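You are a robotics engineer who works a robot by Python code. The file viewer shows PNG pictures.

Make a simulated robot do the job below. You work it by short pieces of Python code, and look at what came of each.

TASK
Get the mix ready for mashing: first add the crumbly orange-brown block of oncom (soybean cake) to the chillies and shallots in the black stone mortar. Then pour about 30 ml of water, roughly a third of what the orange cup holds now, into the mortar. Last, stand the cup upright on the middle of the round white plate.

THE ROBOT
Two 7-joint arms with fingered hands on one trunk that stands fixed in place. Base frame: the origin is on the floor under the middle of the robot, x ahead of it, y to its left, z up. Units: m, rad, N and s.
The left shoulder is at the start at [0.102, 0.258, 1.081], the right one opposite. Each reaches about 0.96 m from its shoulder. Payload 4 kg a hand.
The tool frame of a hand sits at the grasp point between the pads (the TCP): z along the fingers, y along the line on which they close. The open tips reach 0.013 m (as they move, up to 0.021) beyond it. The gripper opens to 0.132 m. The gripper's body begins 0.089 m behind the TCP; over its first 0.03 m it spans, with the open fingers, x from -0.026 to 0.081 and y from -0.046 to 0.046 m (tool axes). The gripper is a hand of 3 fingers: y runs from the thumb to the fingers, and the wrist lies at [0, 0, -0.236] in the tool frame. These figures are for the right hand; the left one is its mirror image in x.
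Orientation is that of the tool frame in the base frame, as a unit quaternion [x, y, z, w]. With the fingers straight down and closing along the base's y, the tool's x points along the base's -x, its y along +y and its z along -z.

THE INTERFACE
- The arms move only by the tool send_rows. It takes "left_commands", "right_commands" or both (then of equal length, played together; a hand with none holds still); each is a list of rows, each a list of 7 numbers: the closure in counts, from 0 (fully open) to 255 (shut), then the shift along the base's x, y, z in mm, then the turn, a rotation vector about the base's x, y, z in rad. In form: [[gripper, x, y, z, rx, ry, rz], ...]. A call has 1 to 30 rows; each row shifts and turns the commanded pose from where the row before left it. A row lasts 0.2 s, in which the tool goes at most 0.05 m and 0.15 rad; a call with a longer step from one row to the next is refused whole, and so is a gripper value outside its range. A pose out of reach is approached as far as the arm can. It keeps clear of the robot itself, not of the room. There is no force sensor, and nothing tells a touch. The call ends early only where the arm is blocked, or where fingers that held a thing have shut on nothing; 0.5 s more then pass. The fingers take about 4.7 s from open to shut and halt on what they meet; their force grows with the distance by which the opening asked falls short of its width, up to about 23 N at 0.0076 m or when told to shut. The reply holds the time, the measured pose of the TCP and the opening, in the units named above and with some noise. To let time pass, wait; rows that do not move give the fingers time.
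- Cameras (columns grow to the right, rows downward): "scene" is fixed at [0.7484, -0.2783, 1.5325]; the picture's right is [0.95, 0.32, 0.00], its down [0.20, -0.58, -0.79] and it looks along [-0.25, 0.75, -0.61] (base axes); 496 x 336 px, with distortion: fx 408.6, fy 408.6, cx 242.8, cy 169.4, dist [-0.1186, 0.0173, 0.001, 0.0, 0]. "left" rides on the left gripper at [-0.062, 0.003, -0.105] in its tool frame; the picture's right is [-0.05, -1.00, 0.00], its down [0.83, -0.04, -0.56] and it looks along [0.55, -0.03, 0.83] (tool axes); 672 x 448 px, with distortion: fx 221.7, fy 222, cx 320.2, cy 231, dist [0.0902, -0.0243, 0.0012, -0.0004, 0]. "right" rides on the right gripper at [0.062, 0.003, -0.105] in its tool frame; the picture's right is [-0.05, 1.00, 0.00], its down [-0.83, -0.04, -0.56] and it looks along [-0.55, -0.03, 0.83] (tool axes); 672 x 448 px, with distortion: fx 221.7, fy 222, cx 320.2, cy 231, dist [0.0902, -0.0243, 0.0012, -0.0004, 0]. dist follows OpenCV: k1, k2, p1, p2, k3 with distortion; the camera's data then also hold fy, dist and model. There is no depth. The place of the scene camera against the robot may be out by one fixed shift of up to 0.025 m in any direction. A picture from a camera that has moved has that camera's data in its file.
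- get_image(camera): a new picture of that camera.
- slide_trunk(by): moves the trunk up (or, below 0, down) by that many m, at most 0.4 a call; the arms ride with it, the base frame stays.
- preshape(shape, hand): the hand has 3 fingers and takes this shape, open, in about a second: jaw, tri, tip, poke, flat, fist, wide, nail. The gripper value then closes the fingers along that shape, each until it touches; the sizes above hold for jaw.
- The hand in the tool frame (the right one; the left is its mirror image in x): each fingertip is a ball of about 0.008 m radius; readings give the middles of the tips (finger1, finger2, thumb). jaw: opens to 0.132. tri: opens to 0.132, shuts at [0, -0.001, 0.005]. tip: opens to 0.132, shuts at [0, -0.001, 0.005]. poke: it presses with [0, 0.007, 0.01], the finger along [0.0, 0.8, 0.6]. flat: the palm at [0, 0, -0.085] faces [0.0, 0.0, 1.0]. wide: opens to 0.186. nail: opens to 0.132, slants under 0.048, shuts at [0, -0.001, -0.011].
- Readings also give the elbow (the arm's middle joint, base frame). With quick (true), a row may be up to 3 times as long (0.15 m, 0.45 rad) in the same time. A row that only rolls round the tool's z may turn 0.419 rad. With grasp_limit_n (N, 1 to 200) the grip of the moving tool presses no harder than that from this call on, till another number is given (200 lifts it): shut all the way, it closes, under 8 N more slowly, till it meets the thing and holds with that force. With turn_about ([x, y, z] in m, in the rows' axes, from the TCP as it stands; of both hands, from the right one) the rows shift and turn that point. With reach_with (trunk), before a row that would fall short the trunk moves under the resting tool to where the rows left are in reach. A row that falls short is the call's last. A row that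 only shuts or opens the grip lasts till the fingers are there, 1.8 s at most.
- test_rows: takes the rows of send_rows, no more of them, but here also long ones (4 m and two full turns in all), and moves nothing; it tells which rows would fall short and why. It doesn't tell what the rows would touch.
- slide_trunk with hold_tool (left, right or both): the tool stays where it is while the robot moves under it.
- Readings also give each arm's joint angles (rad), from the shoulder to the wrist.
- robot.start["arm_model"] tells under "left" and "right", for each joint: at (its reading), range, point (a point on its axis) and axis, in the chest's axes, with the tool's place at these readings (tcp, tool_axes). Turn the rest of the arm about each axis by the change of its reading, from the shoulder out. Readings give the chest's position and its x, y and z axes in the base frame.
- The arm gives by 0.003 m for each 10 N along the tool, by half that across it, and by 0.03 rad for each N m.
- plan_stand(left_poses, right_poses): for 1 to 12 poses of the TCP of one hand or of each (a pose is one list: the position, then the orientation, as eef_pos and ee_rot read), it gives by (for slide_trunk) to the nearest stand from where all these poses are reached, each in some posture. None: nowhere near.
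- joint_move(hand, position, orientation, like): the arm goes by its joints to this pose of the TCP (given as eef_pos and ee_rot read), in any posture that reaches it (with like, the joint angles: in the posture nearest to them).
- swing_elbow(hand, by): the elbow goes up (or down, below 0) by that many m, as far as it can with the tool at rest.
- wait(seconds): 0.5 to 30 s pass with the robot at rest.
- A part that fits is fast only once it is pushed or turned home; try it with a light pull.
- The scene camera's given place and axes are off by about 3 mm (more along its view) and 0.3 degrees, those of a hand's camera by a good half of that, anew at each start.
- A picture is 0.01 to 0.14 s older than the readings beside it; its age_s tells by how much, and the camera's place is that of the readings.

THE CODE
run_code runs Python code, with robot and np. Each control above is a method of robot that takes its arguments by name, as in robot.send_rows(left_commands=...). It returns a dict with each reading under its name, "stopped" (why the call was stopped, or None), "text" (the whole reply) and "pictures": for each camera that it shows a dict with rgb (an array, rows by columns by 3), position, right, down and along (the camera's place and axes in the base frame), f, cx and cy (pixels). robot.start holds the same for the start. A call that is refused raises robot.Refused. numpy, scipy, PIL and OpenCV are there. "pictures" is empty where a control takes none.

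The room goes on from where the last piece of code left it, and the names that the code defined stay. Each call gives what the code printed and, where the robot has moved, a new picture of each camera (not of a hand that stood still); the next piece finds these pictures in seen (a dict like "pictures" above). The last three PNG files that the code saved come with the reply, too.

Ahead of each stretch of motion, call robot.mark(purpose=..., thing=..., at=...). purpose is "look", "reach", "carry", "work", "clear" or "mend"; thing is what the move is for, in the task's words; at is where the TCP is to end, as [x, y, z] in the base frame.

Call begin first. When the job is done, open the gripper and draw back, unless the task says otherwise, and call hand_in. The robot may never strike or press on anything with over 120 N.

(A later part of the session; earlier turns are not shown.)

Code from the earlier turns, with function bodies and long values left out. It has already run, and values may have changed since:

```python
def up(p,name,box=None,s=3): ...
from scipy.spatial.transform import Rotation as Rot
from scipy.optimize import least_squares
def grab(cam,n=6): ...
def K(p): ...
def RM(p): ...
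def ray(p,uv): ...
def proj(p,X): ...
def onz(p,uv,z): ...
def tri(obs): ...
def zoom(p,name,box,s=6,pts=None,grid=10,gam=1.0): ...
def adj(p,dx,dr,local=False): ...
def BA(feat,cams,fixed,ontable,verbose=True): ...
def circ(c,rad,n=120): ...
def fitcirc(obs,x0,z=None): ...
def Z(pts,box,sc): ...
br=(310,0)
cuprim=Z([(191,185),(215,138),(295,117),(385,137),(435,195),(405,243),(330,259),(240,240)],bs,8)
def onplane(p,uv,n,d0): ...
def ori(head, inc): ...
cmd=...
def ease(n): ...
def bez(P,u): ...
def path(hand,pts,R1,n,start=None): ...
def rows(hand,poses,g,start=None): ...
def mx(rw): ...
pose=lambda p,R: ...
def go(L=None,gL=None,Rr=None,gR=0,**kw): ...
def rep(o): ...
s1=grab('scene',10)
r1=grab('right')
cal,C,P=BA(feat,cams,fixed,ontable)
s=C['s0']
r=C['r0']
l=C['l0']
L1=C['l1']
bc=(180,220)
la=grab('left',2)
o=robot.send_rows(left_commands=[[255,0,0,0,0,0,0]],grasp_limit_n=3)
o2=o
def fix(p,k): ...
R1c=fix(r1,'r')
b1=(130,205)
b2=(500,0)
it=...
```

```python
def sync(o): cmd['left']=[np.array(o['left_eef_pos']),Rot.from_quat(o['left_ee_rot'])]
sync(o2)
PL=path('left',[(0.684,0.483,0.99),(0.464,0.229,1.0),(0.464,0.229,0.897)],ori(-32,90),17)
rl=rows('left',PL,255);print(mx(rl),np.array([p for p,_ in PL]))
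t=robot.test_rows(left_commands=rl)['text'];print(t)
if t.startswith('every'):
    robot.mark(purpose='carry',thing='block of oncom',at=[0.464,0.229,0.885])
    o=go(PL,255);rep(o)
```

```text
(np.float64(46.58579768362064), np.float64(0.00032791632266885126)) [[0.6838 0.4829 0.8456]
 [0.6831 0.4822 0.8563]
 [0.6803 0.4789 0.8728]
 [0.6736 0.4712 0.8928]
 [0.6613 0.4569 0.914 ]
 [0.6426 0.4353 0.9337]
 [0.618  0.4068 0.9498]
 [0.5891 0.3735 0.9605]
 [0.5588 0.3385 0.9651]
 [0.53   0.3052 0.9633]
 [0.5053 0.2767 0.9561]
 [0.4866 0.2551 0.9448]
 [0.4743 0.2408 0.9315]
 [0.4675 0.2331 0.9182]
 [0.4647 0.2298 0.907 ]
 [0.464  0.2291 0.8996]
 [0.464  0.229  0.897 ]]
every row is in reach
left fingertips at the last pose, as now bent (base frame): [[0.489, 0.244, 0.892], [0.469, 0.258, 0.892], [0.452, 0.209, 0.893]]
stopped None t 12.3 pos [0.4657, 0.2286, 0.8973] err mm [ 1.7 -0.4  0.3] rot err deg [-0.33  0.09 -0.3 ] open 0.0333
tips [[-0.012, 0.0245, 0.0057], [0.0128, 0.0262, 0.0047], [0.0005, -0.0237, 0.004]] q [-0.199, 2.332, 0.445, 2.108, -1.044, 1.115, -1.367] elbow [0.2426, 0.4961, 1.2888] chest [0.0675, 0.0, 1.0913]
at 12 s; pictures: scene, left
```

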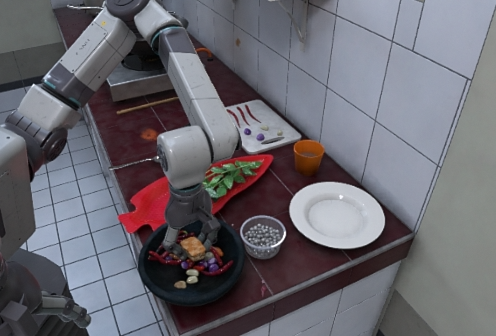

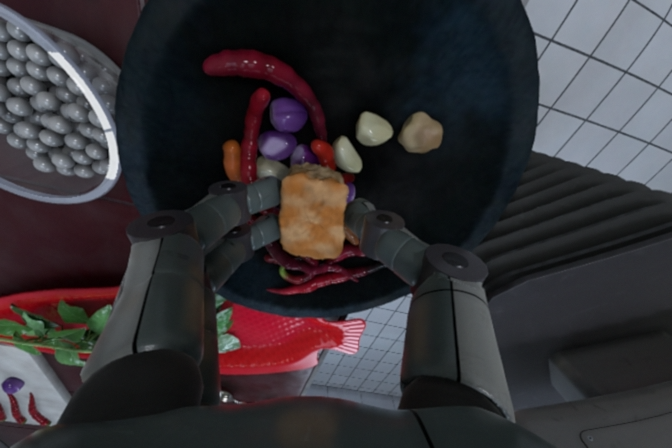

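```python
l3=grab('left');s3=grab('scene',12);o3=o
sync(o)
o=go(path('left',[(0.4650,0.2286,0.8835)],cmd['left'][1],4),255);rep(o)
l4=grab('left');s4=grab('scene')
zoom(l3,'a.png',(190,40,450,310),4,grid=20,gam=0.7)
zoom(l4,'b.png',(190,40,450,310),4,grid=20,gam=0.7)
zoom(s4,'c.png',(130,205,255,315),8,gam=0.55)
```

```text
stopped None t 13.4 pos [0.4641, 0.2283, 0.8849] err mm [-0.9 -0.3  1.4] rot err deg [0. 0. 0.] open 0.0333
tips [[-0.012, 0.0245, 0.0057], [0.0128, 0.0262, 0.0047], [0.0005, -0.0237, 0.004]] q [-0.227, 2.34, 0.435, 2.114, -1.065, 1.082, -1.356] elbow [0.2433, 0.4933, 1.2828] chest [0.0675, 0.0, 1.0913]
at 14 s; pictures: scene, left, a.png, b.png, c.png
```

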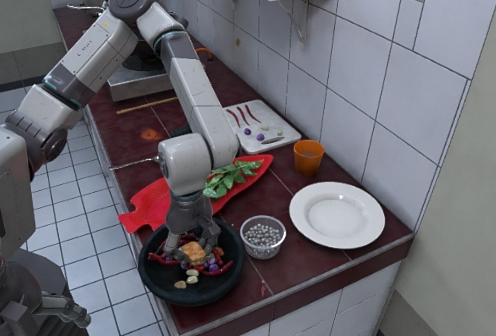

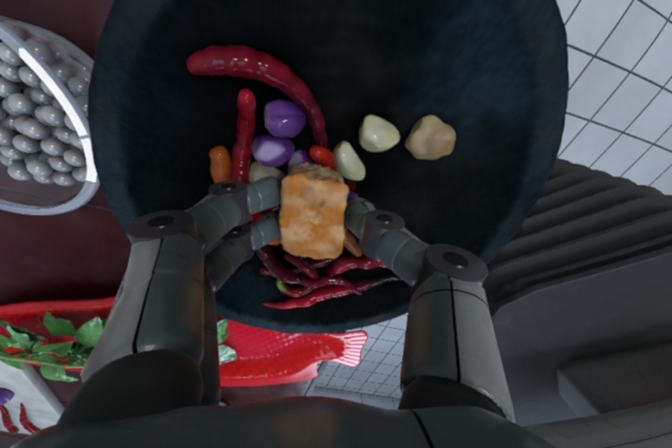

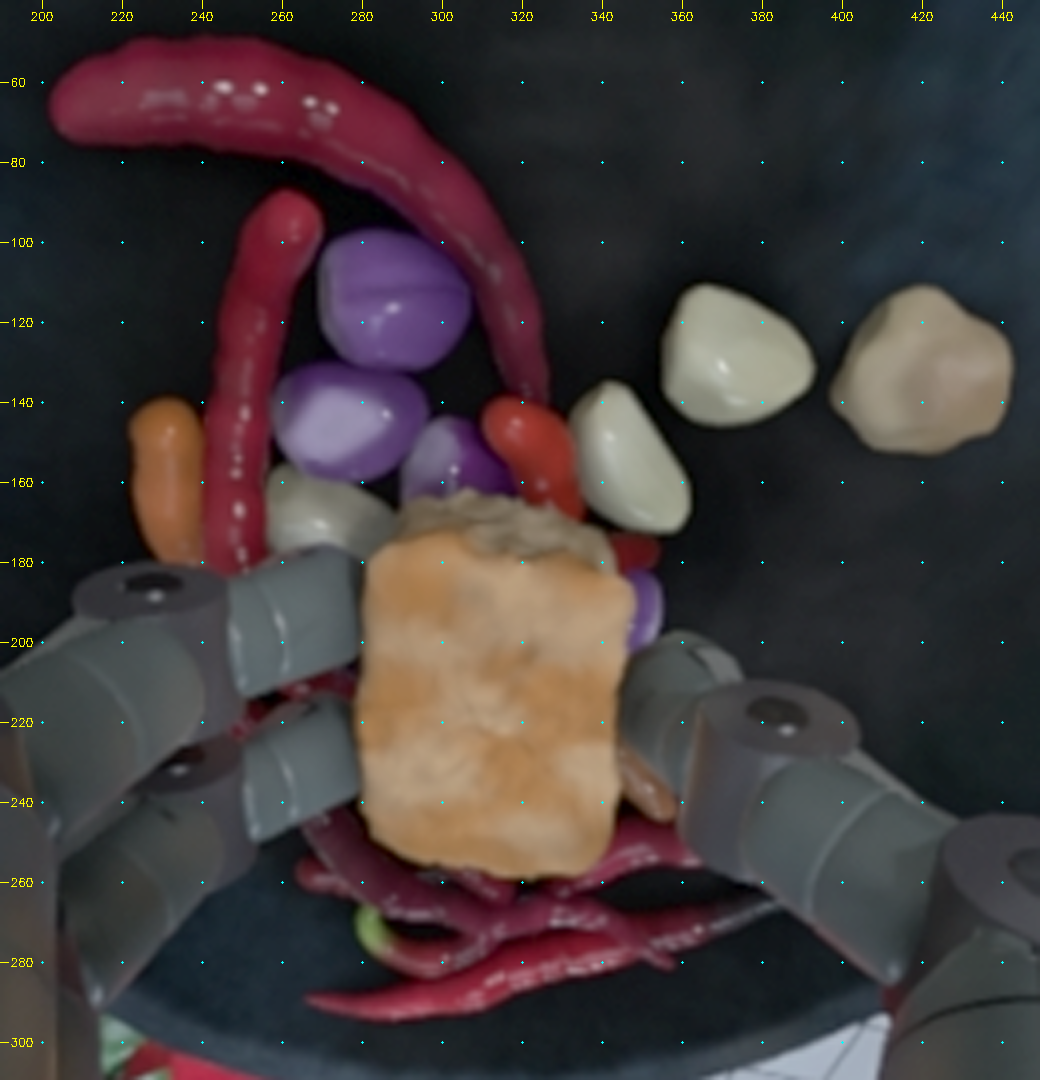

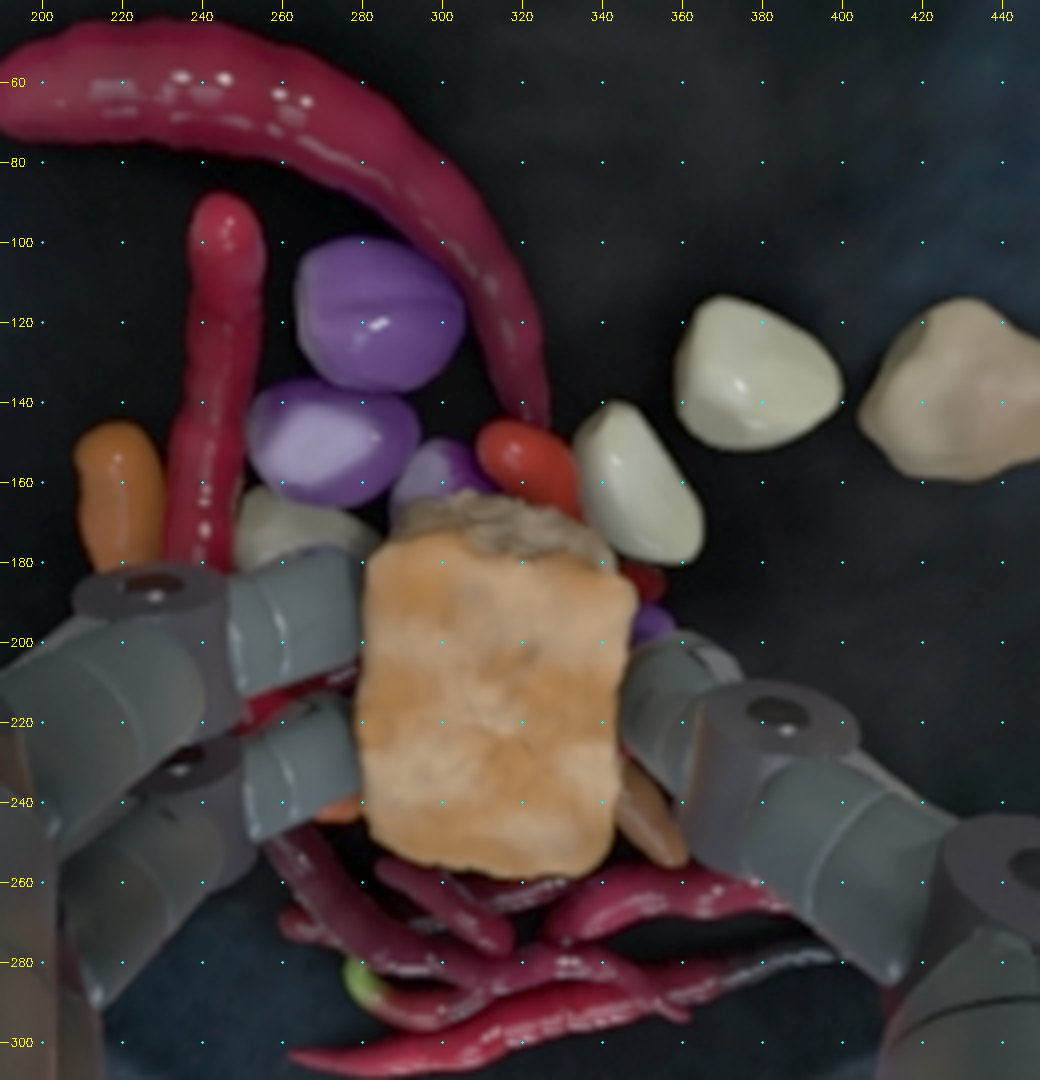

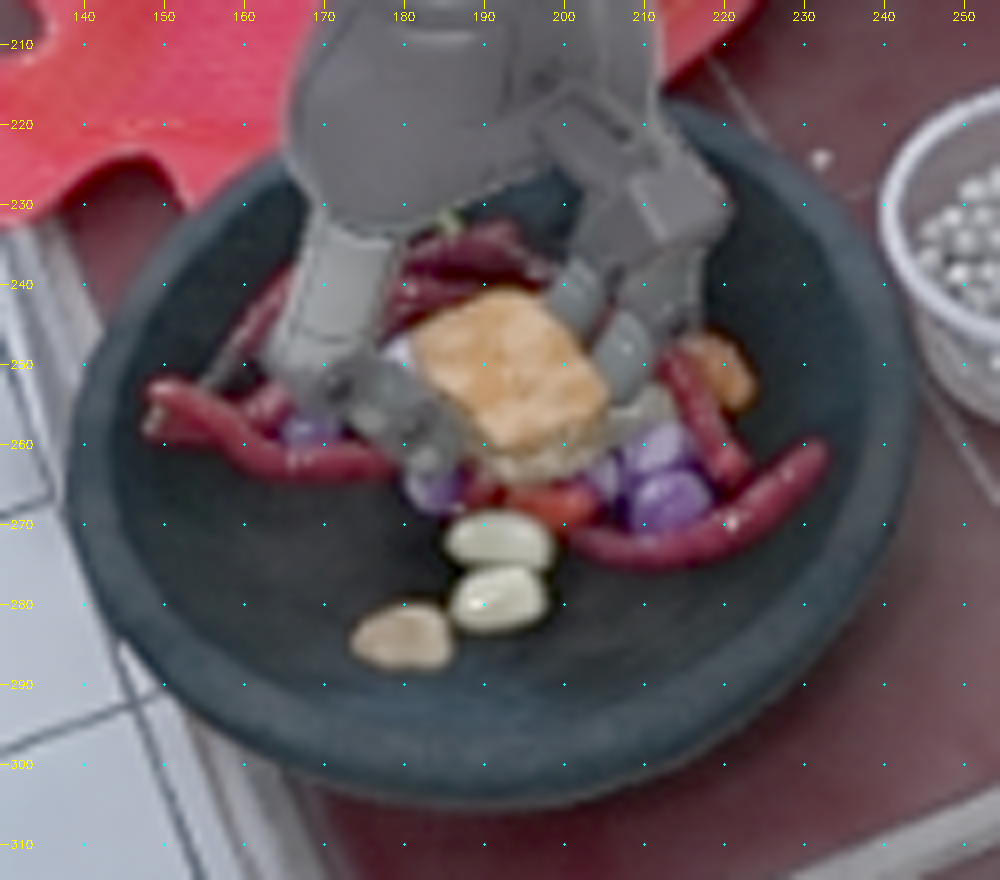

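```python
sync(o)
Rg=ori(20,30);pg=np.array([0.616,0.662,0.866]);pre=pg-0.09*Rg.apply([0,0,1]);print(pre)
p0,R0=cmd['left'];rv=(Rg*R0.inv()).as_rotvec()
sm=lambda x:(lambda t:t*t*(3-2*t))(np.clip(x,0,1))
n=19
PL=[(bez([p0,p0+[0,0,0.13],pre+[-0.04,-0.09,0.08],pre],u),Rot.from_rotvec(rv*sm((i+1-2.5)/(n-2.5)))*R0) for i,u in enumerate(ease(n))]
gs=[160,160,160,160]+[30]*(n-4)
rl=rows('left',PL,gs);print(mx(rl),np.array([p for p,_ in PL]))
t=robot.test_rows(left_commands=rl)['text'];print(t)
later=[(pg,Rg),(pg+[-0.01,-0.01,0.08],Rg),((0.53,0.45,0.97),ori(-15,35)),((0.45,0.29,0.955),ori(-45,60)),((0.45,0.29,0.955),ori(-45,88)),((0.46,0.29,0.96),ori(-45,60)),((0.62,0.40,0.97),ori(-15,30)),((0.725,0.485,0.872),ori(5,30))]
print(robot.test_rows(left_commands=rows('left',PL+[(np.array(p),R) for p,R in later],30))['text'])
if t.startswith('every'):
    robot.mark(purpose='clear',thing='block of oncom',at=list(map(float,p0)))
    o=robot.send_rows(left_commands=[[165,0,0,0,0,0,0]]);rep(o)
    robot.mark(purpose='reach',thing='orange cup',at=list(map(float,pg)))
    o=go(PL,gs);rep(o)
```

```text
[0.5428 0.6353 0.911 ]
(np.float64(45.923490118604334), np.float64(0.12350291800920031)) [[0.4641 0.2283 0.8875]
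 [0.4642 0.229  0.8951]
 [0.4645 0.2316 0.9067]
 [0.4653 0.2382 0.921 ]
 [0.467  0.2508 0.9362]
 [0.4696 0.2708 0.9507]
 [0.4735 0.2989 0.9629]
 [0.4786 0.3345 0.9716]
 [0.4849 0.3759 0.9761]
 [0.4922 0.4207 0.9762]
 [0.5001 0.4658 0.9723]
 [0.5082 0.5082 0.9651]
 [0.5162 0.5456 0.9556]
 [0.5237 0.5763 0.9449]
 [0.5302 0.5999 0.9343]
 [0.5355 0.6167 0.9248]
 [0.5395 0.6275 0.9174]
 [0.5419 0.6335 0.9126]
 [0.5428 0.6353 0.911 ]]
every row is in reach
left fingertips at the last pose, as now bent (base frame): [[0.544, 0.664, 0.918], [0.533, 0.66, 0.897], [0.555, 0.615, 0.908]]
every row is in reach
left fingertips at the last pose, as now bent (base frame): [[0.733, 0.512, 0.879], [0.721, 0.512, 0.858], [0.731, 0.463, 0.869]]
stopped None t 15.1 pos [0.4655, 0.2284, 0.8843] err mm [ 1.4  0.1 -0.6] rot err deg [ 0.08 -0.14  0.  ] open 0.0468
tips [[-0.0123, 0.0306, 0.006], [0.0125, 0.0328, 0.0053], [-0.0005, -0.0326, 0.0044]] q [-0.227, 2.34, 0.436, 2.114, -1.063, 1.082, -1.354] elbow [0.2433, 0.4933, 1.2828] chest [0.0672, -0.0003, 1.0913]
stopped None t 19.5 pos [0.5444, 0.639, 0.9097] err mm [ 1.6  3.7 -1.3] rot err deg [-0.01 -0.11  0.33] open 0.1172
tips [[-0.0119, 0.0665, 0.0062], [0.0117, 0.066, 0.0064], [0.0003, -0.0671, 0.0036]] q [1.243, 2.061, -1.183, 2.009, -2.203, 0.4, -0.625] elbow [-0.0006, 0.5705, 1.1665] chest [0.0665, 0.0025, 1.0901]
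at 20 s; pictures: scene, left
```

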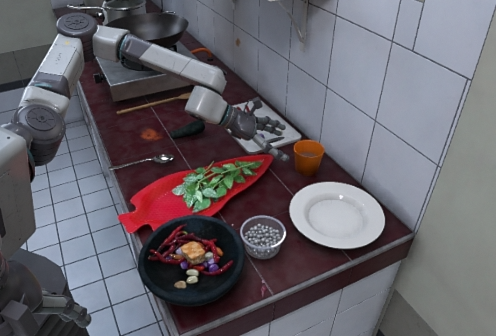

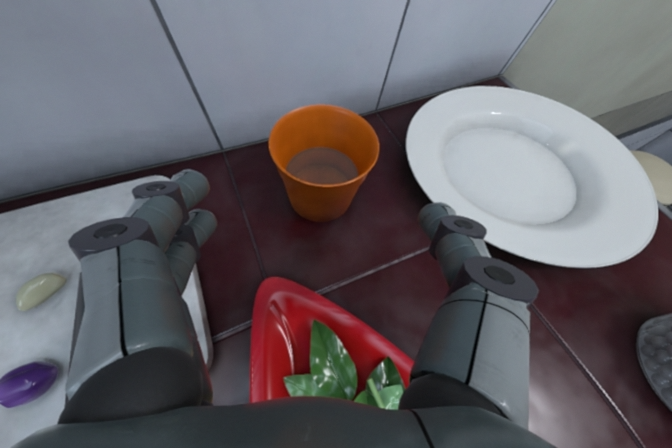

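```python
o5=o
l5=grab('left',12);s5=grab('scene',12);L5=fix(l5,'l')
zoom(l5,'a.png',(258,95,392,230),8,gam=0.7)
zoom(s5,'b.png',(130,205,255,315),8,gam=0.55)
```

```text
at 20 s; pictures: a.png, b.png
```

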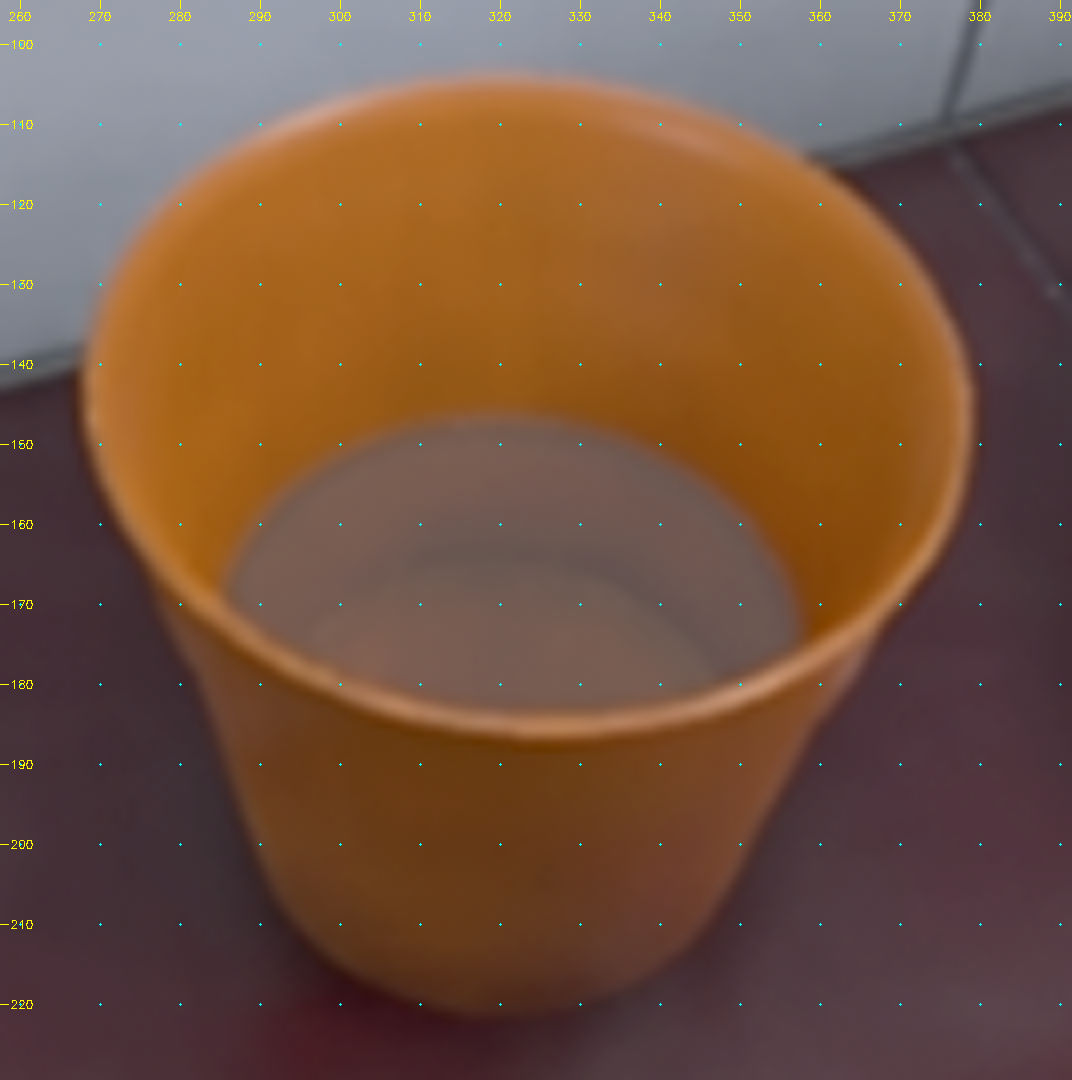

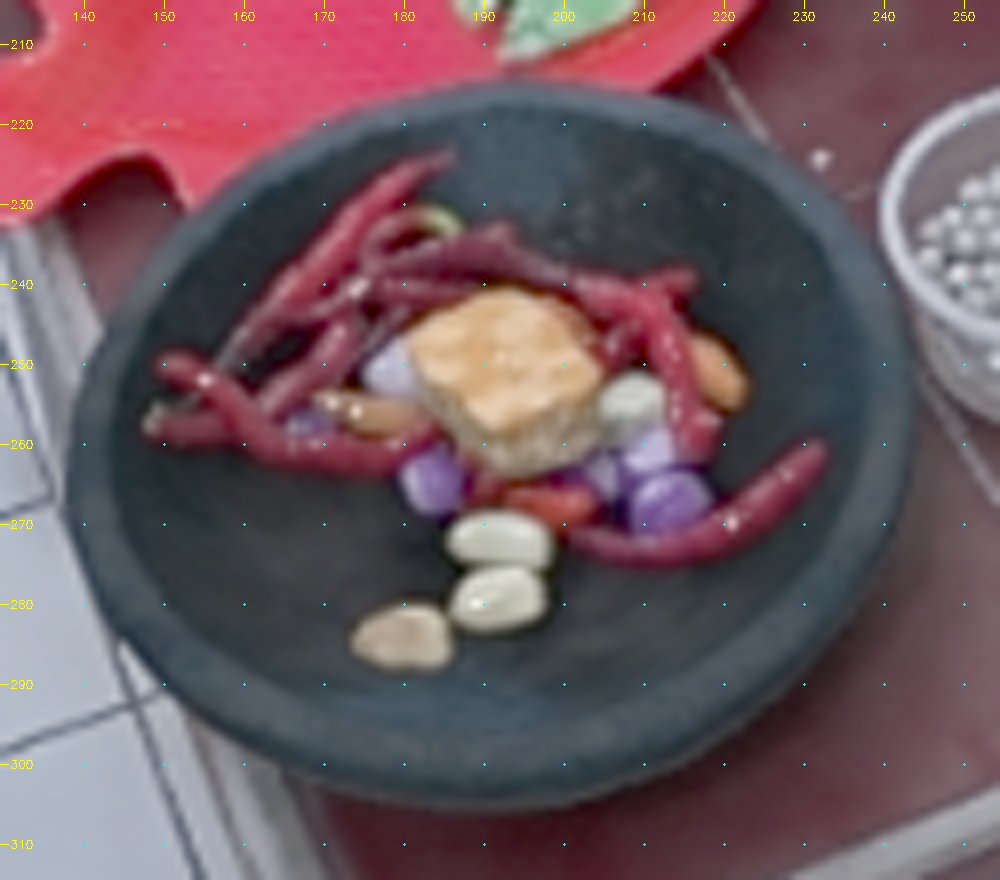

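```python
b5=(258,95)
rim5=Z([(80,385),(100,290),(170,185),(280,115),(400,82),(510,72),(650,90),(800,155),(910,245),(975,400),(950,535),(870,632),(720,712),(550,740),(400,722),(260,662),(160,583),(100,480)],b5,8)
rim1=Z([(165,397),(270,445),(335,510),(352,575),(310,650),(240,682),(172,691)],bc,6)
x,e=fitcirc([(s,cuprim),(L1,rim1),(L5,rim5)],[.6,.65,.9,.04]);print('rim',x,e);crim=x
print(fitcirc([(s,cuprim),(L5,rim5)],[.6,.65,.9,.04])[0],fitcirc([(L1,rim1),(L5,rim5)],[.6,.65,.9,.04])[0])
def fitaxis(p,uv,c):
    def res(x): return np.linalg.norm(np.atleast_2d(onz(p,uv,x[0]))[:,:2]-c[:2],axis=1)-x[1]
    o=least_squares(res,[0.85,0.03]);return o.x,np.round(o.fun*1e3,1)
c5=fitcirc([(L5,rim5)],crim,crim[2])[0];print(c5)
w5=Z([(220,592),(260,510),(340,448),(420,420),(510,409),(620,430),(720,485),(780,555),(804,625)],b5,8)
print('water',fitaxis(L5,w5,c5))
w1=Z([(142,487),(190,497),(240,500),(288,494)],bc,6)
print('water multi',fitcirc([(L5,w5),(L1,w1),(s,[(299.3,153.3),(302,152),(306,151.5),(311,152.3),(316.5,155)])],[.616,.66,.85,.03]))
print('bottom in',fitaxis(L5,Z([(310,640),(370,595),(440,570),(520,563),(600,578),(670,625),(715,680)],b5,8),c5))
print('bottom out',fitaxis(L5,Z([(280,910),(330,965),(410,1003),(510,1019),(600,1003),(670,963),(720,905)],b5,8),c5))
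sil=Z([(160,605),(195,675),(218,730),(236,790),(258,860),(280,910),(878,640),(830,710),(800,760),(765,825),(735,880)],b5,8)
silb=Z([(330,965),(410,1003),(510,1019),(600,1003),(670,963),(720,905)],b5,8)
for z in np.arange(0.82,0.895,0.005):
    d=np.linalg.norm(onz(L5,np.r_[sil,silb],z)[:,:2]-c5[:2],axis=1);print(round(z,3),d[:6].min().round(4),d[6:11].min().round(4),d[11:].min().round(4))
```

```text
rim [0.6168 0.6626 0.891  0.0429] [-0.3 -0.7 -1.4 -2.4 -2.3 -0.5 -0.1  0.7 -0.5  0.2  0.4  0.2  0.3  0.
 -0.8  0.5  0.5  1.1  1.2  0.8  1.   0.9  0.3  0.4 -0.  -0.1 -0.4 -0.4
  0.   0.3  0.3  0.5  0.2]
[0.6168 0.6626 0.891  0.0429] [0.6172 0.663  0.8909 0.0433]
[0.6171 0.6631 0.891  0.0433]
water (array([0.8548, 0.0342]), array([-0.2, -0. , -0.2, -0.3,  0.2,  0.1,  0.2,  0.2,  0.1]))
water multi (array([0.6169, 0.6622, 0.8536, 0.035 ]), array([ 0.2,  0.8,  0.9,  0.8,  1.2,  0.7,  0.2, -0.4, -1. , -0. ,  0.3,
        0.9,  1.5, -1.8, -0.4, -0.1, -1.3, -2.4]))
bottom in (array([0.8339, 0.0293]), array([-0.1, -0.5, -0.5,  0. ,  0.8,  0.1,  0.2]))
bottom out (array([0.8207, 0.0329]), array([ 0.2,  0.4, -0.1, -0.1, -0.1, -0.2, -0.2]))
0.82 0.0328 0.0331 0.0324
0.825 0.0334 0.0334 0.0334
0.83 0.0341 0.034 0.0344
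0.835 0.0342 0.0347 0.0357
0.84 0.0348 0.0351 0.0373
0.845 0.0352 0.0359 0.0391
0.85 0.0356 0.0364 0.041
0.855 0.0364 0.0368 0.0432
0.86 0.0371 0.0377 0.0455
0.865 0.0379 0.0383 0.0479
0.87 0.0392 0.0392 0.0504
0.875 0.0399 0.0403 0.053
0.88 0.041 0.041 0.0557
0.885 0.0426 0.0422 0.0585
0.89 0.0445 0.0438 0.0613
0.895 0.0468 0.0459 0.0641
at 20 s; pictures: none, as the robot has not moved
```

```python
sync(o5)
pg=np.array([0.617,0.663,0.862])-0.004*Rg.apply([0,0,1]);print(pg)
robot.mark(purpose='reach',thing='orange cup',at=list(map(float,pg)))
o=go(path('left',[pg],Rg,7),[40,45,50,55,60,65,70]);rep(o);o6=o
l6=grab('left',10);L6=fix(l6,'l')
zoom(l6,'a.png',(190,90,450,330),4,grid=20,gam=0.7,pts=np.r_[proj(L6,circ((0.617,0.663,0.891),0.0433)),proj(L6,circ((0.617,0.663,0.8548),0.0342))])
```

```text
[0.6137 0.6618 0.864 ]
stopped None t 21.4 pos [0.6125, 0.6598, 0.8638] err mm [-1.2 -2.  -0.2] rot err deg [ 0.03  0.05 -0.03] open 0.0985
tips [[-0.0126, 0.0555, 0.0043], [0.0125, 0.0571, 0.0065], [0.0003, -0.0572, 0.0042]] q [1.201, 1.817, -1.169, 1.773, -2.26, 0.394, -0.656] elbow [0.0656, 0.5938, 1.1229] chest [0.0667, 0.0026, 1.0901]
at 21 s; pictures: scene, left, a.png
```

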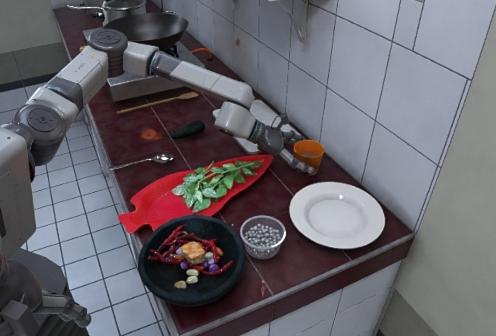

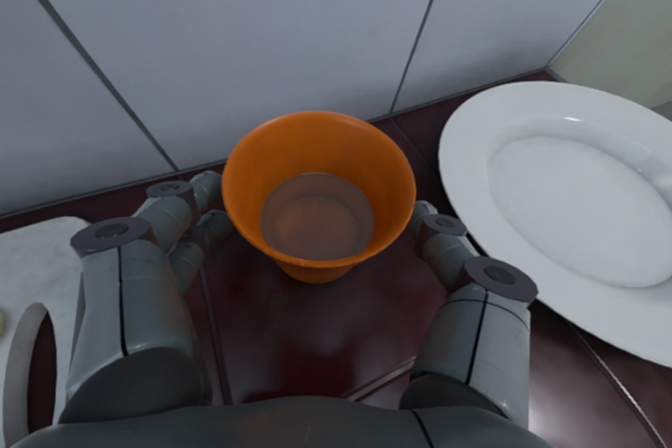

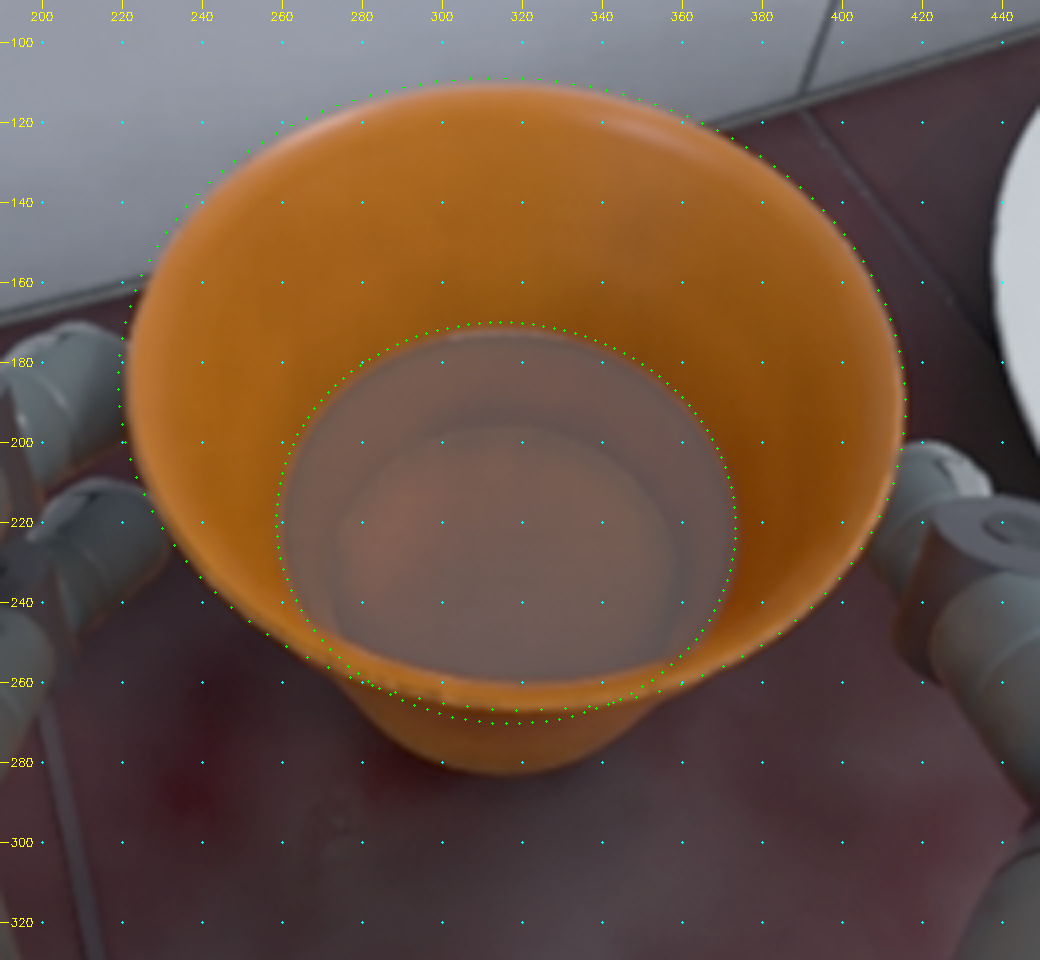

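```python
o=robot.send_rows(left_commands=[[255,1.0,1.0,0,0,0,0],[255,0,0,0,0,0,0],[255,0,0,0,0,0,0],[255,0,0,0,0,0,0],[255,0,0,0,0,0,0]],grasp_limit_n=10);rep(o);o7=o
l7=grab('left',10);L7=fix(l7,'l')
zoom(l6,'a.png',(210,100,430,300),5,grid=20,gam=0.7)
zoom(l7,'b.png',(210,100,430,300),5,grid=20,gam=0.7)
```

```text
stopped None t 22.9 pos [0.6134, 0.6596, 0.8636] err mm [-0.3 -2.2 -0.4] rot err deg [ 0.03  0.05 -0.03] open 0.0728
tips [[-0.0123, 0.0434, 0.0046], [0.0127, 0.0412, 0.0048], [0.0001, -0.0487, 0.004]] q [1.199, 1.813, -1.168, 1.768, -2.255, 0.393, -0.661] elbow [0.0653, 0.5916, 1.1243] chest [0.0668, 0.0026, 1.09]
at 23 s; pictures: scene, left, a.png, b.png
```

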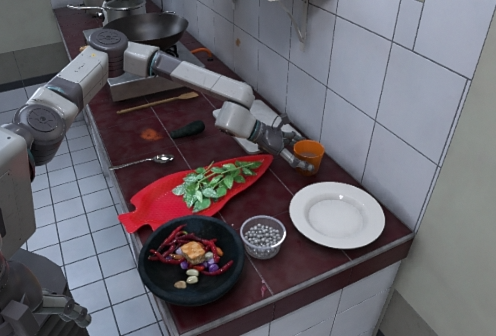

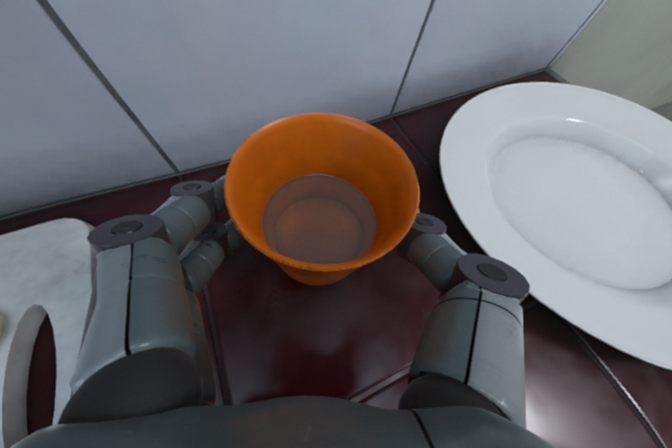

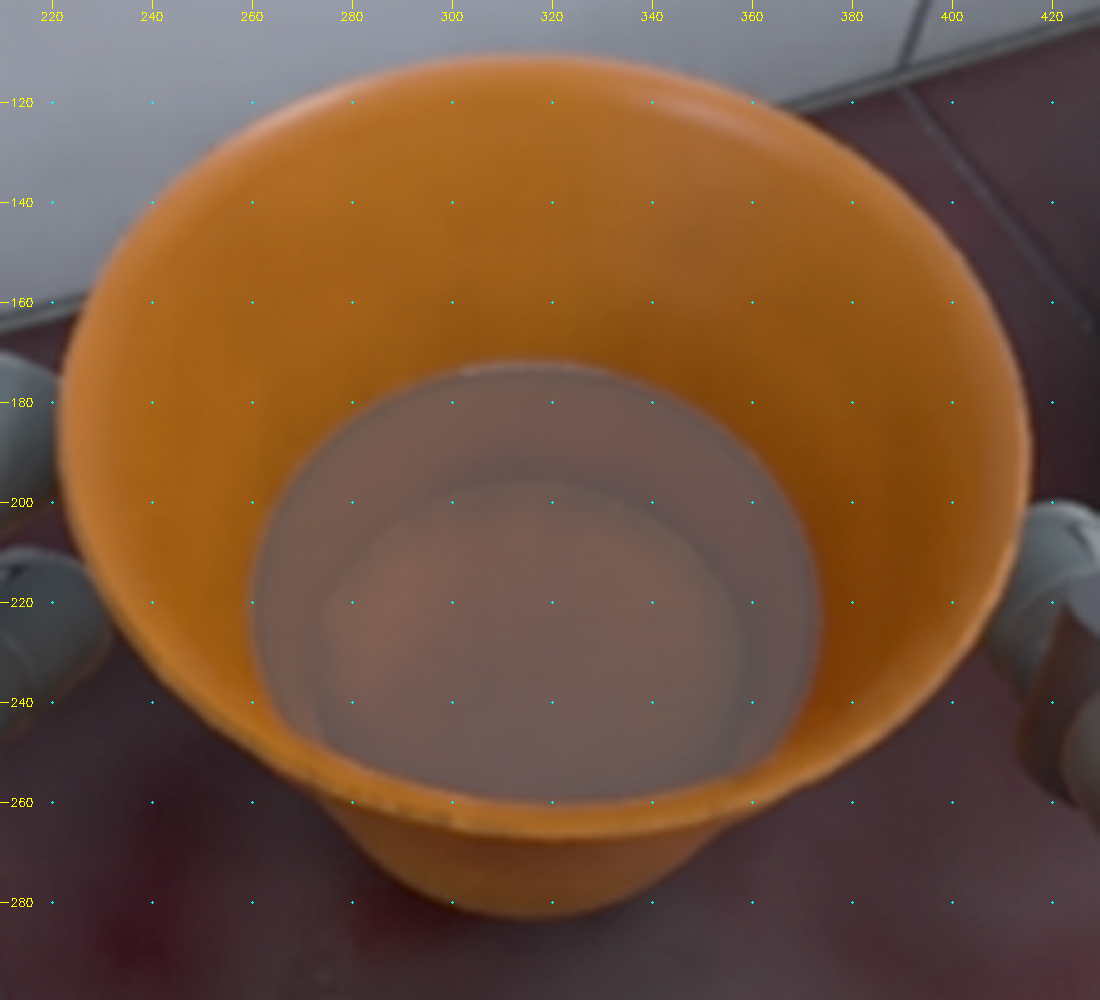

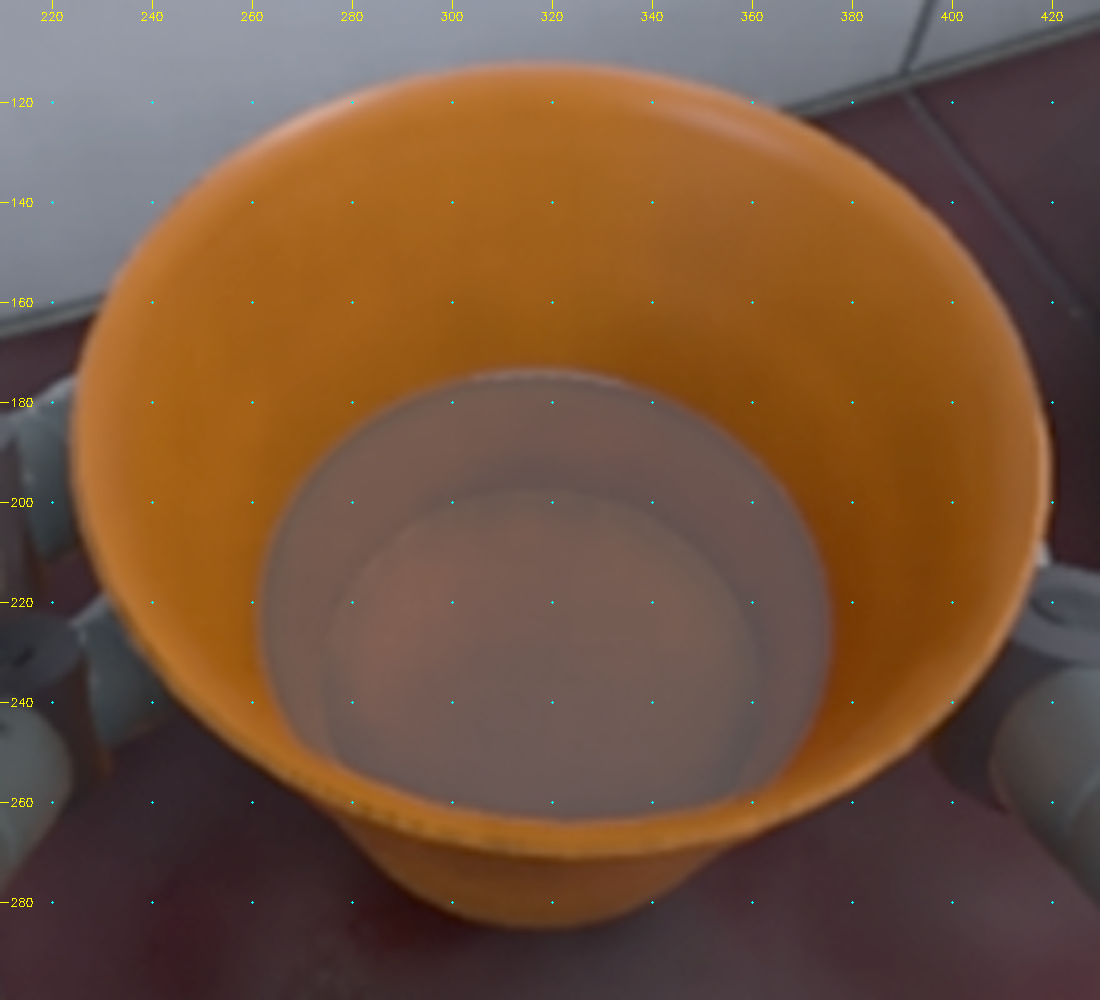

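```python
from scipy.ndimage import map_coordinates
def sat(p):
    a=p['rgb'].astype(float);return (a[...,0]-a[...,2])/(a[...,0]+a[...,2]+1)
def chroma(p):
    a=p['rgb'].astype(float);return a[...,0]-a[...,2]
def edges(F,uv,sign,w=6):
    # strongest edge along the normal of a closed projected curve; sign = sign of the outward gradient
    t=np.roll(uv,-1,0)-np.roll(uv,1,0);nn=np.c_[t[:,1],-t[:,0]];nn/=np.linalg.norm(nn,axis=1)[:,None]+1e-9
    if np.mean(np.sum(nn*(uv-uv.mean(0)),1))<0: nn=-nn
    d=np.arange(-w,w+.01,.25);out=[];st=[]
    from scipy.ndimage import gaussian_filter1d
    for q,m in zip(uv,nn):
        pts=q+d[:,None]*m;v=map_coordinates(F,[pts[:,1],pts[:,0]],order=1)
        g=sign*gaussian_filter1d(v,4,order=1,mode='nearest');i=g.argmax();out.append(pts[i]);st.append(g[i]*4)
    return np.array(out),np.array(st)
rimE={};watE={}
for k,p in dict(L5=L5,L6=L6,L7=L7).items():
    rimE[k]=edges(chroma(p),proj(p,circ((0.617,0.663,0.891),0.043,60)),-1,4 if k=='L5' else 6)[0]
    W=circ((0.617,0.663,0.8548),0.0342,60);e,st=edges(chroma(p),proj(p,W),1,4)
    vis=np.linalg.norm(onz(p,proj(p,W),0.891)[:,:2]-[.617,.663],axis=1)<0.036;watE[k]=e[vis]
x,e=fitcirc([(L5,rimE['L5']),(L6,rimE['L6'])],crim);print('rim56',x,e.std())
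x,e=fitcirc([(L5,watE['L5']),(L6,watE['L6'])],[.617,.663,.855,.034]);print('wat56',x,e.std())
b7=(210,100)
for k,p in dict(L5=L5,L6=L6,L7=L7).items():
    c,e=fitcirc([(p,rimE[k])],crim,0.8905);print(k,c,e.std(),'water',fitaxis(p,watE[k],c)[0])
    if k=='L6':
        print('bottom',fitaxis(p,Z([(325,640),(345,570),(420,505),(520,480),(620,497),(700,555),(738,650),(725,735),(335,715)],b7,5),c), fitcirc([(p,Z([(325,640),(345,570),(420,505),(520,480),(620,497),(700,555),(738,650),(725,735),(335,715)],b7,5)),(L5,Z([(310,640),(370,595),(440,570),(520,563),(600,578),(670,625),(715,680)],b5,8))],[.617,.663,.83,.03]))
        print('outer base',np.linalg.norm(onz(p,Z([(360,845),(440,900),(530,918),(630,897),(700,850)],b7,5),0.82)[:,:2]-c[:2],axis=1))
c7=c
zoom(l7,'a.png',(210,100,430,300),5,grid=0,gam=0.7,pts=np.r_[rimE['L7'],watE['L7']])
q=dict(l7);g=l7['rgb'].astype(float);m=g[200:250,290:350].mean((0,1));q['rgb']=np.clip((g-m)*7+128,0,255).astype(np.uint8);zoom(q,'b.png',(250,160,390,280),7)
```

```text
rim56 [0.617  0.6627 0.8906 0.043 ] 0.2704882416832364
wat56 [0.6145 0.6619 0.8577 0.033 ] 0.17511900715418263
L5 [0.6171 0.6628 0.8905 0.0431] 0.3043357740556667 water [0.8541 0.034 ]
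L6 [0.617  0.6625 0.8905 0.0429] 0.11161996413474888 water [0.8532 0.0343]
bottom (array([0.8354, 0.0281]), array([ 0.1,  0.8,  0.1, -0.4, -0.1,  0.1, -0.2, -0.1, -0.2])) (array([0.6164, 0.6624, 0.8366, 0.028 ]), array([-0.1,  0.6, -0. , -0.5, -0.1,  0.2, -0.2, -0.1, -0.4,  0.6, -0.2,
       -0.5, -0.2,  0.5,  0. ,  0.4]))
outer base [0.0328 0.0328 0.0328 0.0329 0.0332]
L7 [0.6162 0.6622 0.8905 0.0422] 0.107123339361997 water [0.8539 0.0337]
at 23 s; pictures: a.png, b.png
```

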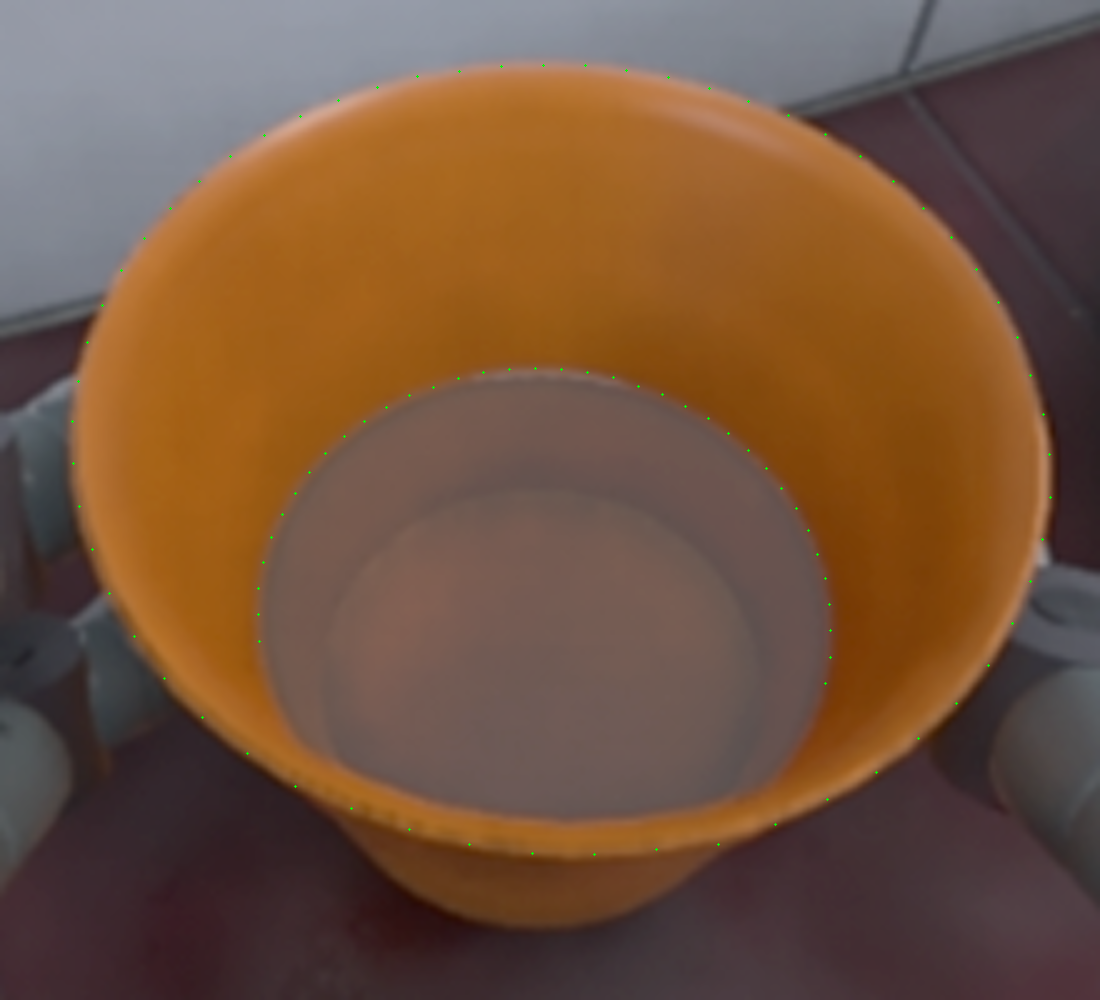

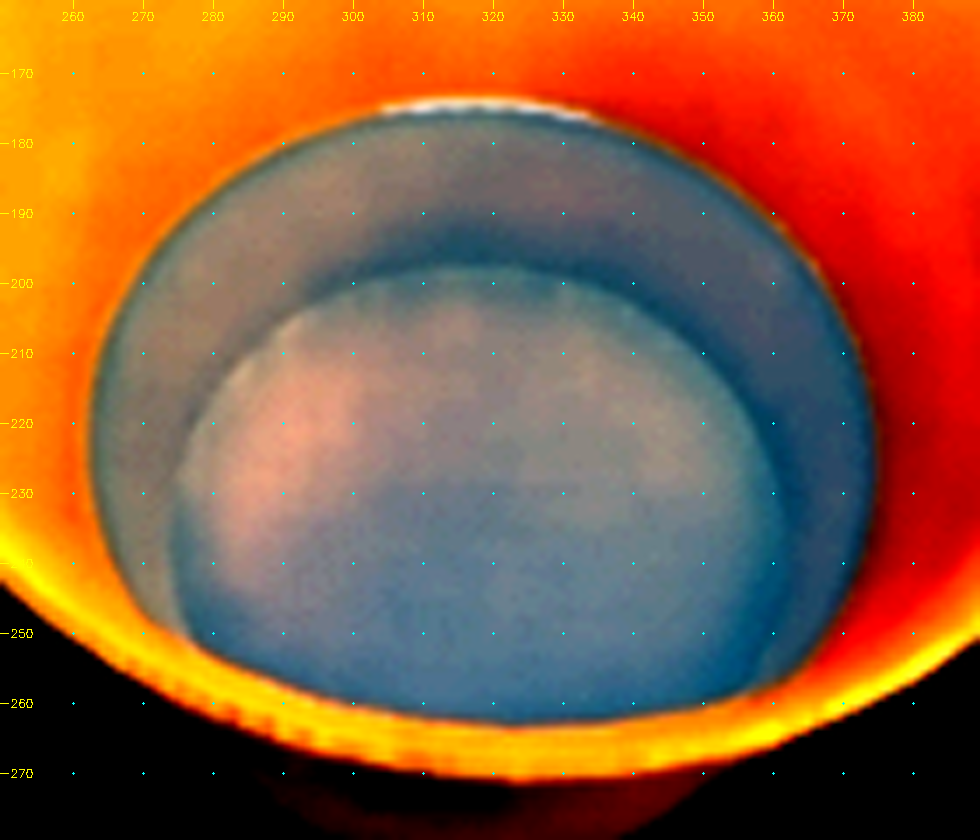

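```python
H=0.0705;Rrim=0.0429
def fitrim(p,uv,c0,ax0,prior=None):
    # centre of the rim and cup axis from rim pixels, radius known
    D=ray(p,uv)
    def un(x): return x[:3],Rot.from_rotvec(x[3:]).apply(ax0)
    def res(x):
        c,a=un(x);t=((c-p['position'])@a)/(D@a);Q=p['position']+D*t[:,None]
        return np.r_[(np.linalg.norm(Q-c,axis=1)-Rrim)/0.0002,x[3:]/(prior or 1.)]
    o=least_squares(res,np.r_[c0,0,0,0],loss='soft_l1');return un(o.x)+(o.fun[:-3].std()*.2,)
print(fitrim(L6,rimE['L6'],crim[:3],np.array([0,0,1.])));print(fitrim(L7,rimE['L7'],crim[:3],np.array([0,0,1.])))
c,a,_=fitrim(L7,rimE['L7'],crim[:3],np.array([0,0,1.]),1e-4);print(c,a)
R7=Rot.from_quat(o7['left_ee_rot']);p7=np.array(o7['left_eef_pos'])
# cup frame: origin at the base centre, x toward the pouring lip
Rc7=Rot.from_euler('z',20,degrees=True);base7=c-[0,0,H]
Rtc=R7.inv()*Rc7;ptc=R7.inv().apply(base7-p7);print('base in tool',ptc)
camc=dict(L7);camc['position']=Rc7.inv().apply(L7['position']-base7)
for k in['right','down','along']: camc[k]=Rc7.inv().apply(L7[k])
prof=np.array([[0.006,0.0305],[0.02,0.0324],[0.0335,0.0342],[0.045,0.036],[0.055,0.038],[H,0.0415]])
def vol(th,h,prof=prof):
    # volume (ml) under the plane z = h + x tan(th), cup frame
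    z=np.linspace(prof[0,0],H,2000);rr=np.interp(z,prof[:,0],prof[:,1]);d=np.clip((z-h)/max(np.tan(np.radians(th)),1e-6)/rr,-1,1)
    return np.trapezoid(rr**2*(np.arccos(d)-d*np.sqrt(1-d*d)),z)*1e6
print('now',vol(0,0.0333))
for th in range(42,64,1): print(th,round(vol(th,H-0.0415*np.tan(np.radians(th))),1),end='; ')
def tool_for(pt_c,pt_w,head,tilt):
    Rc=Rot.from_euler('z',head,degrees=True)*Rot.from_euler('y',tilt,degrees=True)
    Rt=Rc*Rtc.inv();base=np.array(pt_w)-Rc.apply(pt_c);return base-Rt.apply(ptc),Rt
def cupstate(p,R):
    Rc=R*Rtc;base=p+R.apply(ptc);return base,Rc
lipc=np.array([0.042,0,H]);lipw=np.array([0.494,0.2315,0.965])
pA,RA=tool_for(lipc,lipw,-45,30);print(pA)
sync(o7);p0,R0=cmd['left'];n=26
PL=[]
for i,u in enumerate(ease(n)):
    tt=(i+1)/n
    R=tool_for(lipc,lipw,20-65*sm((tt-0.12)/0.88),30*sm((tt-0.55)/0.45))[1]
    PL.append((bez([p0,p0+[-0.005,-0.005,0.13],pA+[0.0,0.14,0.02],pA],u),R))
rl=rows('left',PL,255);print(mx(rl))
for p,R in PL:
    b,Rc=cupstate(p,R);print(p,'low',(b+Rc.apply([0.033,0,0])),'wrist',p-0.236*R.apply([0,0,1]))
print(robot.test_rows(left_commands=rows('left',PL+[tool_for(lipc,[0.494,0.2315,0.942],-45,60)],255))['text'])
```

```text
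(array([0.6169, 0.6625, 0.8905]), array([-0.0024,  0.0011,  1.    ]), np.float64(0.10301100146608964))
(array([0.6173, 0.6625, 0.8892]), array([-0.0002,  0.0001,  1.    ]), np.float64(0.1088420033776498))
[0.6173 0.6625 0.8892] [-0.  0.  1.]
base in tool [0.0366 0.0014 0.0265]
now 89.87176483946652
42 97.6; 43 93.1; 44 88.7; 45 84.4; 46 80.1; 47 76.0; 48 71.9; 49 68.0; 50 64.1; 51 60.4; 52 56.8; 53 53.3; 54 50.0; 55 46.7; 56 43.5; 57 40.5; 58 37.6; 59 34.8; 60 32.0; 61 29.4; 62 26.9; 63 24.5; [0.4554 0.2681 0.9662]
(np.float64(32.944258663724746), np.float64(0.08992870123887653))
[0.6133 0.6595 0.865 ] low [0.6482 0.6738 0.8201] wrist [0.4214 0.5897 0.9832]
[0.6131 0.6592 0.8692] low [0.648  0.6734 0.8243] wrist [0.4211 0.5894 0.9873]
[0.6125 0.6584 0.8758] low [0.6473 0.6726 0.8309] wrist [0.4205 0.5885 0.994 ]
[0.6111 0.6564 0.8846] low [0.6461 0.6705 0.8397] wrist [0.4188 0.5875 1.0027]
[0.6088 0.6528 0.895 ] low [0.644  0.6663 0.8501] wrist [0.4154 0.5871 1.0131]
[0.6051 0.647  0.9064] low [0.6406 0.6594 0.8615] wrist [0.4099 0.5866 1.0245]
[0.5997 0.6382 0.9182] low [0.6357 0.6493 0.8733] wrist [0.4024 0.5852 1.0363]
[0.5925 0.6261 0.9299] low [0.6289 0.6355 0.8849] wrist [0.3929 0.5822 1.048 ]
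[0.5833 0.6104 0.9408] low [0.6203 0.6179 0.8959] wrist [0.3818 0.5772 1.059 ]
[0.5724 0.591  0.9507] low [0.6097 0.5963 0.9058] wrist [0.3692 0.57   1.0689]
[0.56   0.5682 0.9592] low [0.5976 0.5711 0.9142] wrist [0.3559 0.5605 1.0773]
[0.5465 0.5425 0.966 ] low [0.5842 0.5428 0.9211] wrist [0.3423 0.5488 1.0841]
[0.5325 0.5145 0.9711] low [0.5701 0.512  0.9262] wrist [0.3293 0.5354 1.0893]
[0.5185 0.485  0.9746] low [0.5559 0.4798 0.9297] wrist [0.3174 0.5209 1.0928]
[0.5052 0.4549 0.9767] low [0.5418 0.447  0.9315] wrist [0.3079 0.5055 1.0959]
[0.4931 0.4252 0.9774] low [0.5279 0.415  0.9314] wrist [0.3029 0.4892 1.1016]
[0.4825 0.3967 0.9771] low [0.5147 0.3848 0.9297] wrist [0.3022 0.4723 1.1094]
[0.4738 0.3702 0.9761] low [0.5028 0.3572 0.9269] wrist [0.3057 0.4548 1.1186]
[0.467  0.3462 0.9746] low [0.4924 0.3329 0.9235] wrist [0.3127 0.437  1.1284]
[0.462  0.3253 0.9729] low [0.4838 0.3124 0.92  ] wrist [0.3223 0.4193 1.1382]
[0.4588 0.3075 0.9711] low [0.4769 0.2956 0.9167] wrist [0.3334 0.4021 1.1473]
[0.4568 0.2931 0.9695] low [0.4717 0.2826 0.9137] wrist [0.3449 0.3862 1.1552]
[0.4559 0.2821 0.9681] low [0.468  0.2731 0.9114] wrist [0.3555 0.3722 1.1617]
[0.4555 0.2743 0.967 ] low [0.4655 0.2667 0.9098] wrist [0.3642 0.3612 1.1665]
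[0.4554 0.2696 0.9664] low [0.4641 0.2631 0.9088] wrist [0.37   0.354  1.1696]
[0.4554 0.2681 0.9662] low [0.4636 0.2619 0.9084] wrist [0.372  0.3514 1.1706]
every row is in reach
left fingertips at the last pose, as now bent (base frame): [[0.5, 0.285, 0.965], [0.481, 0.301, 0.965], [0.427, 0.23, 0.966]]
at 23 s; pictures: scene
```

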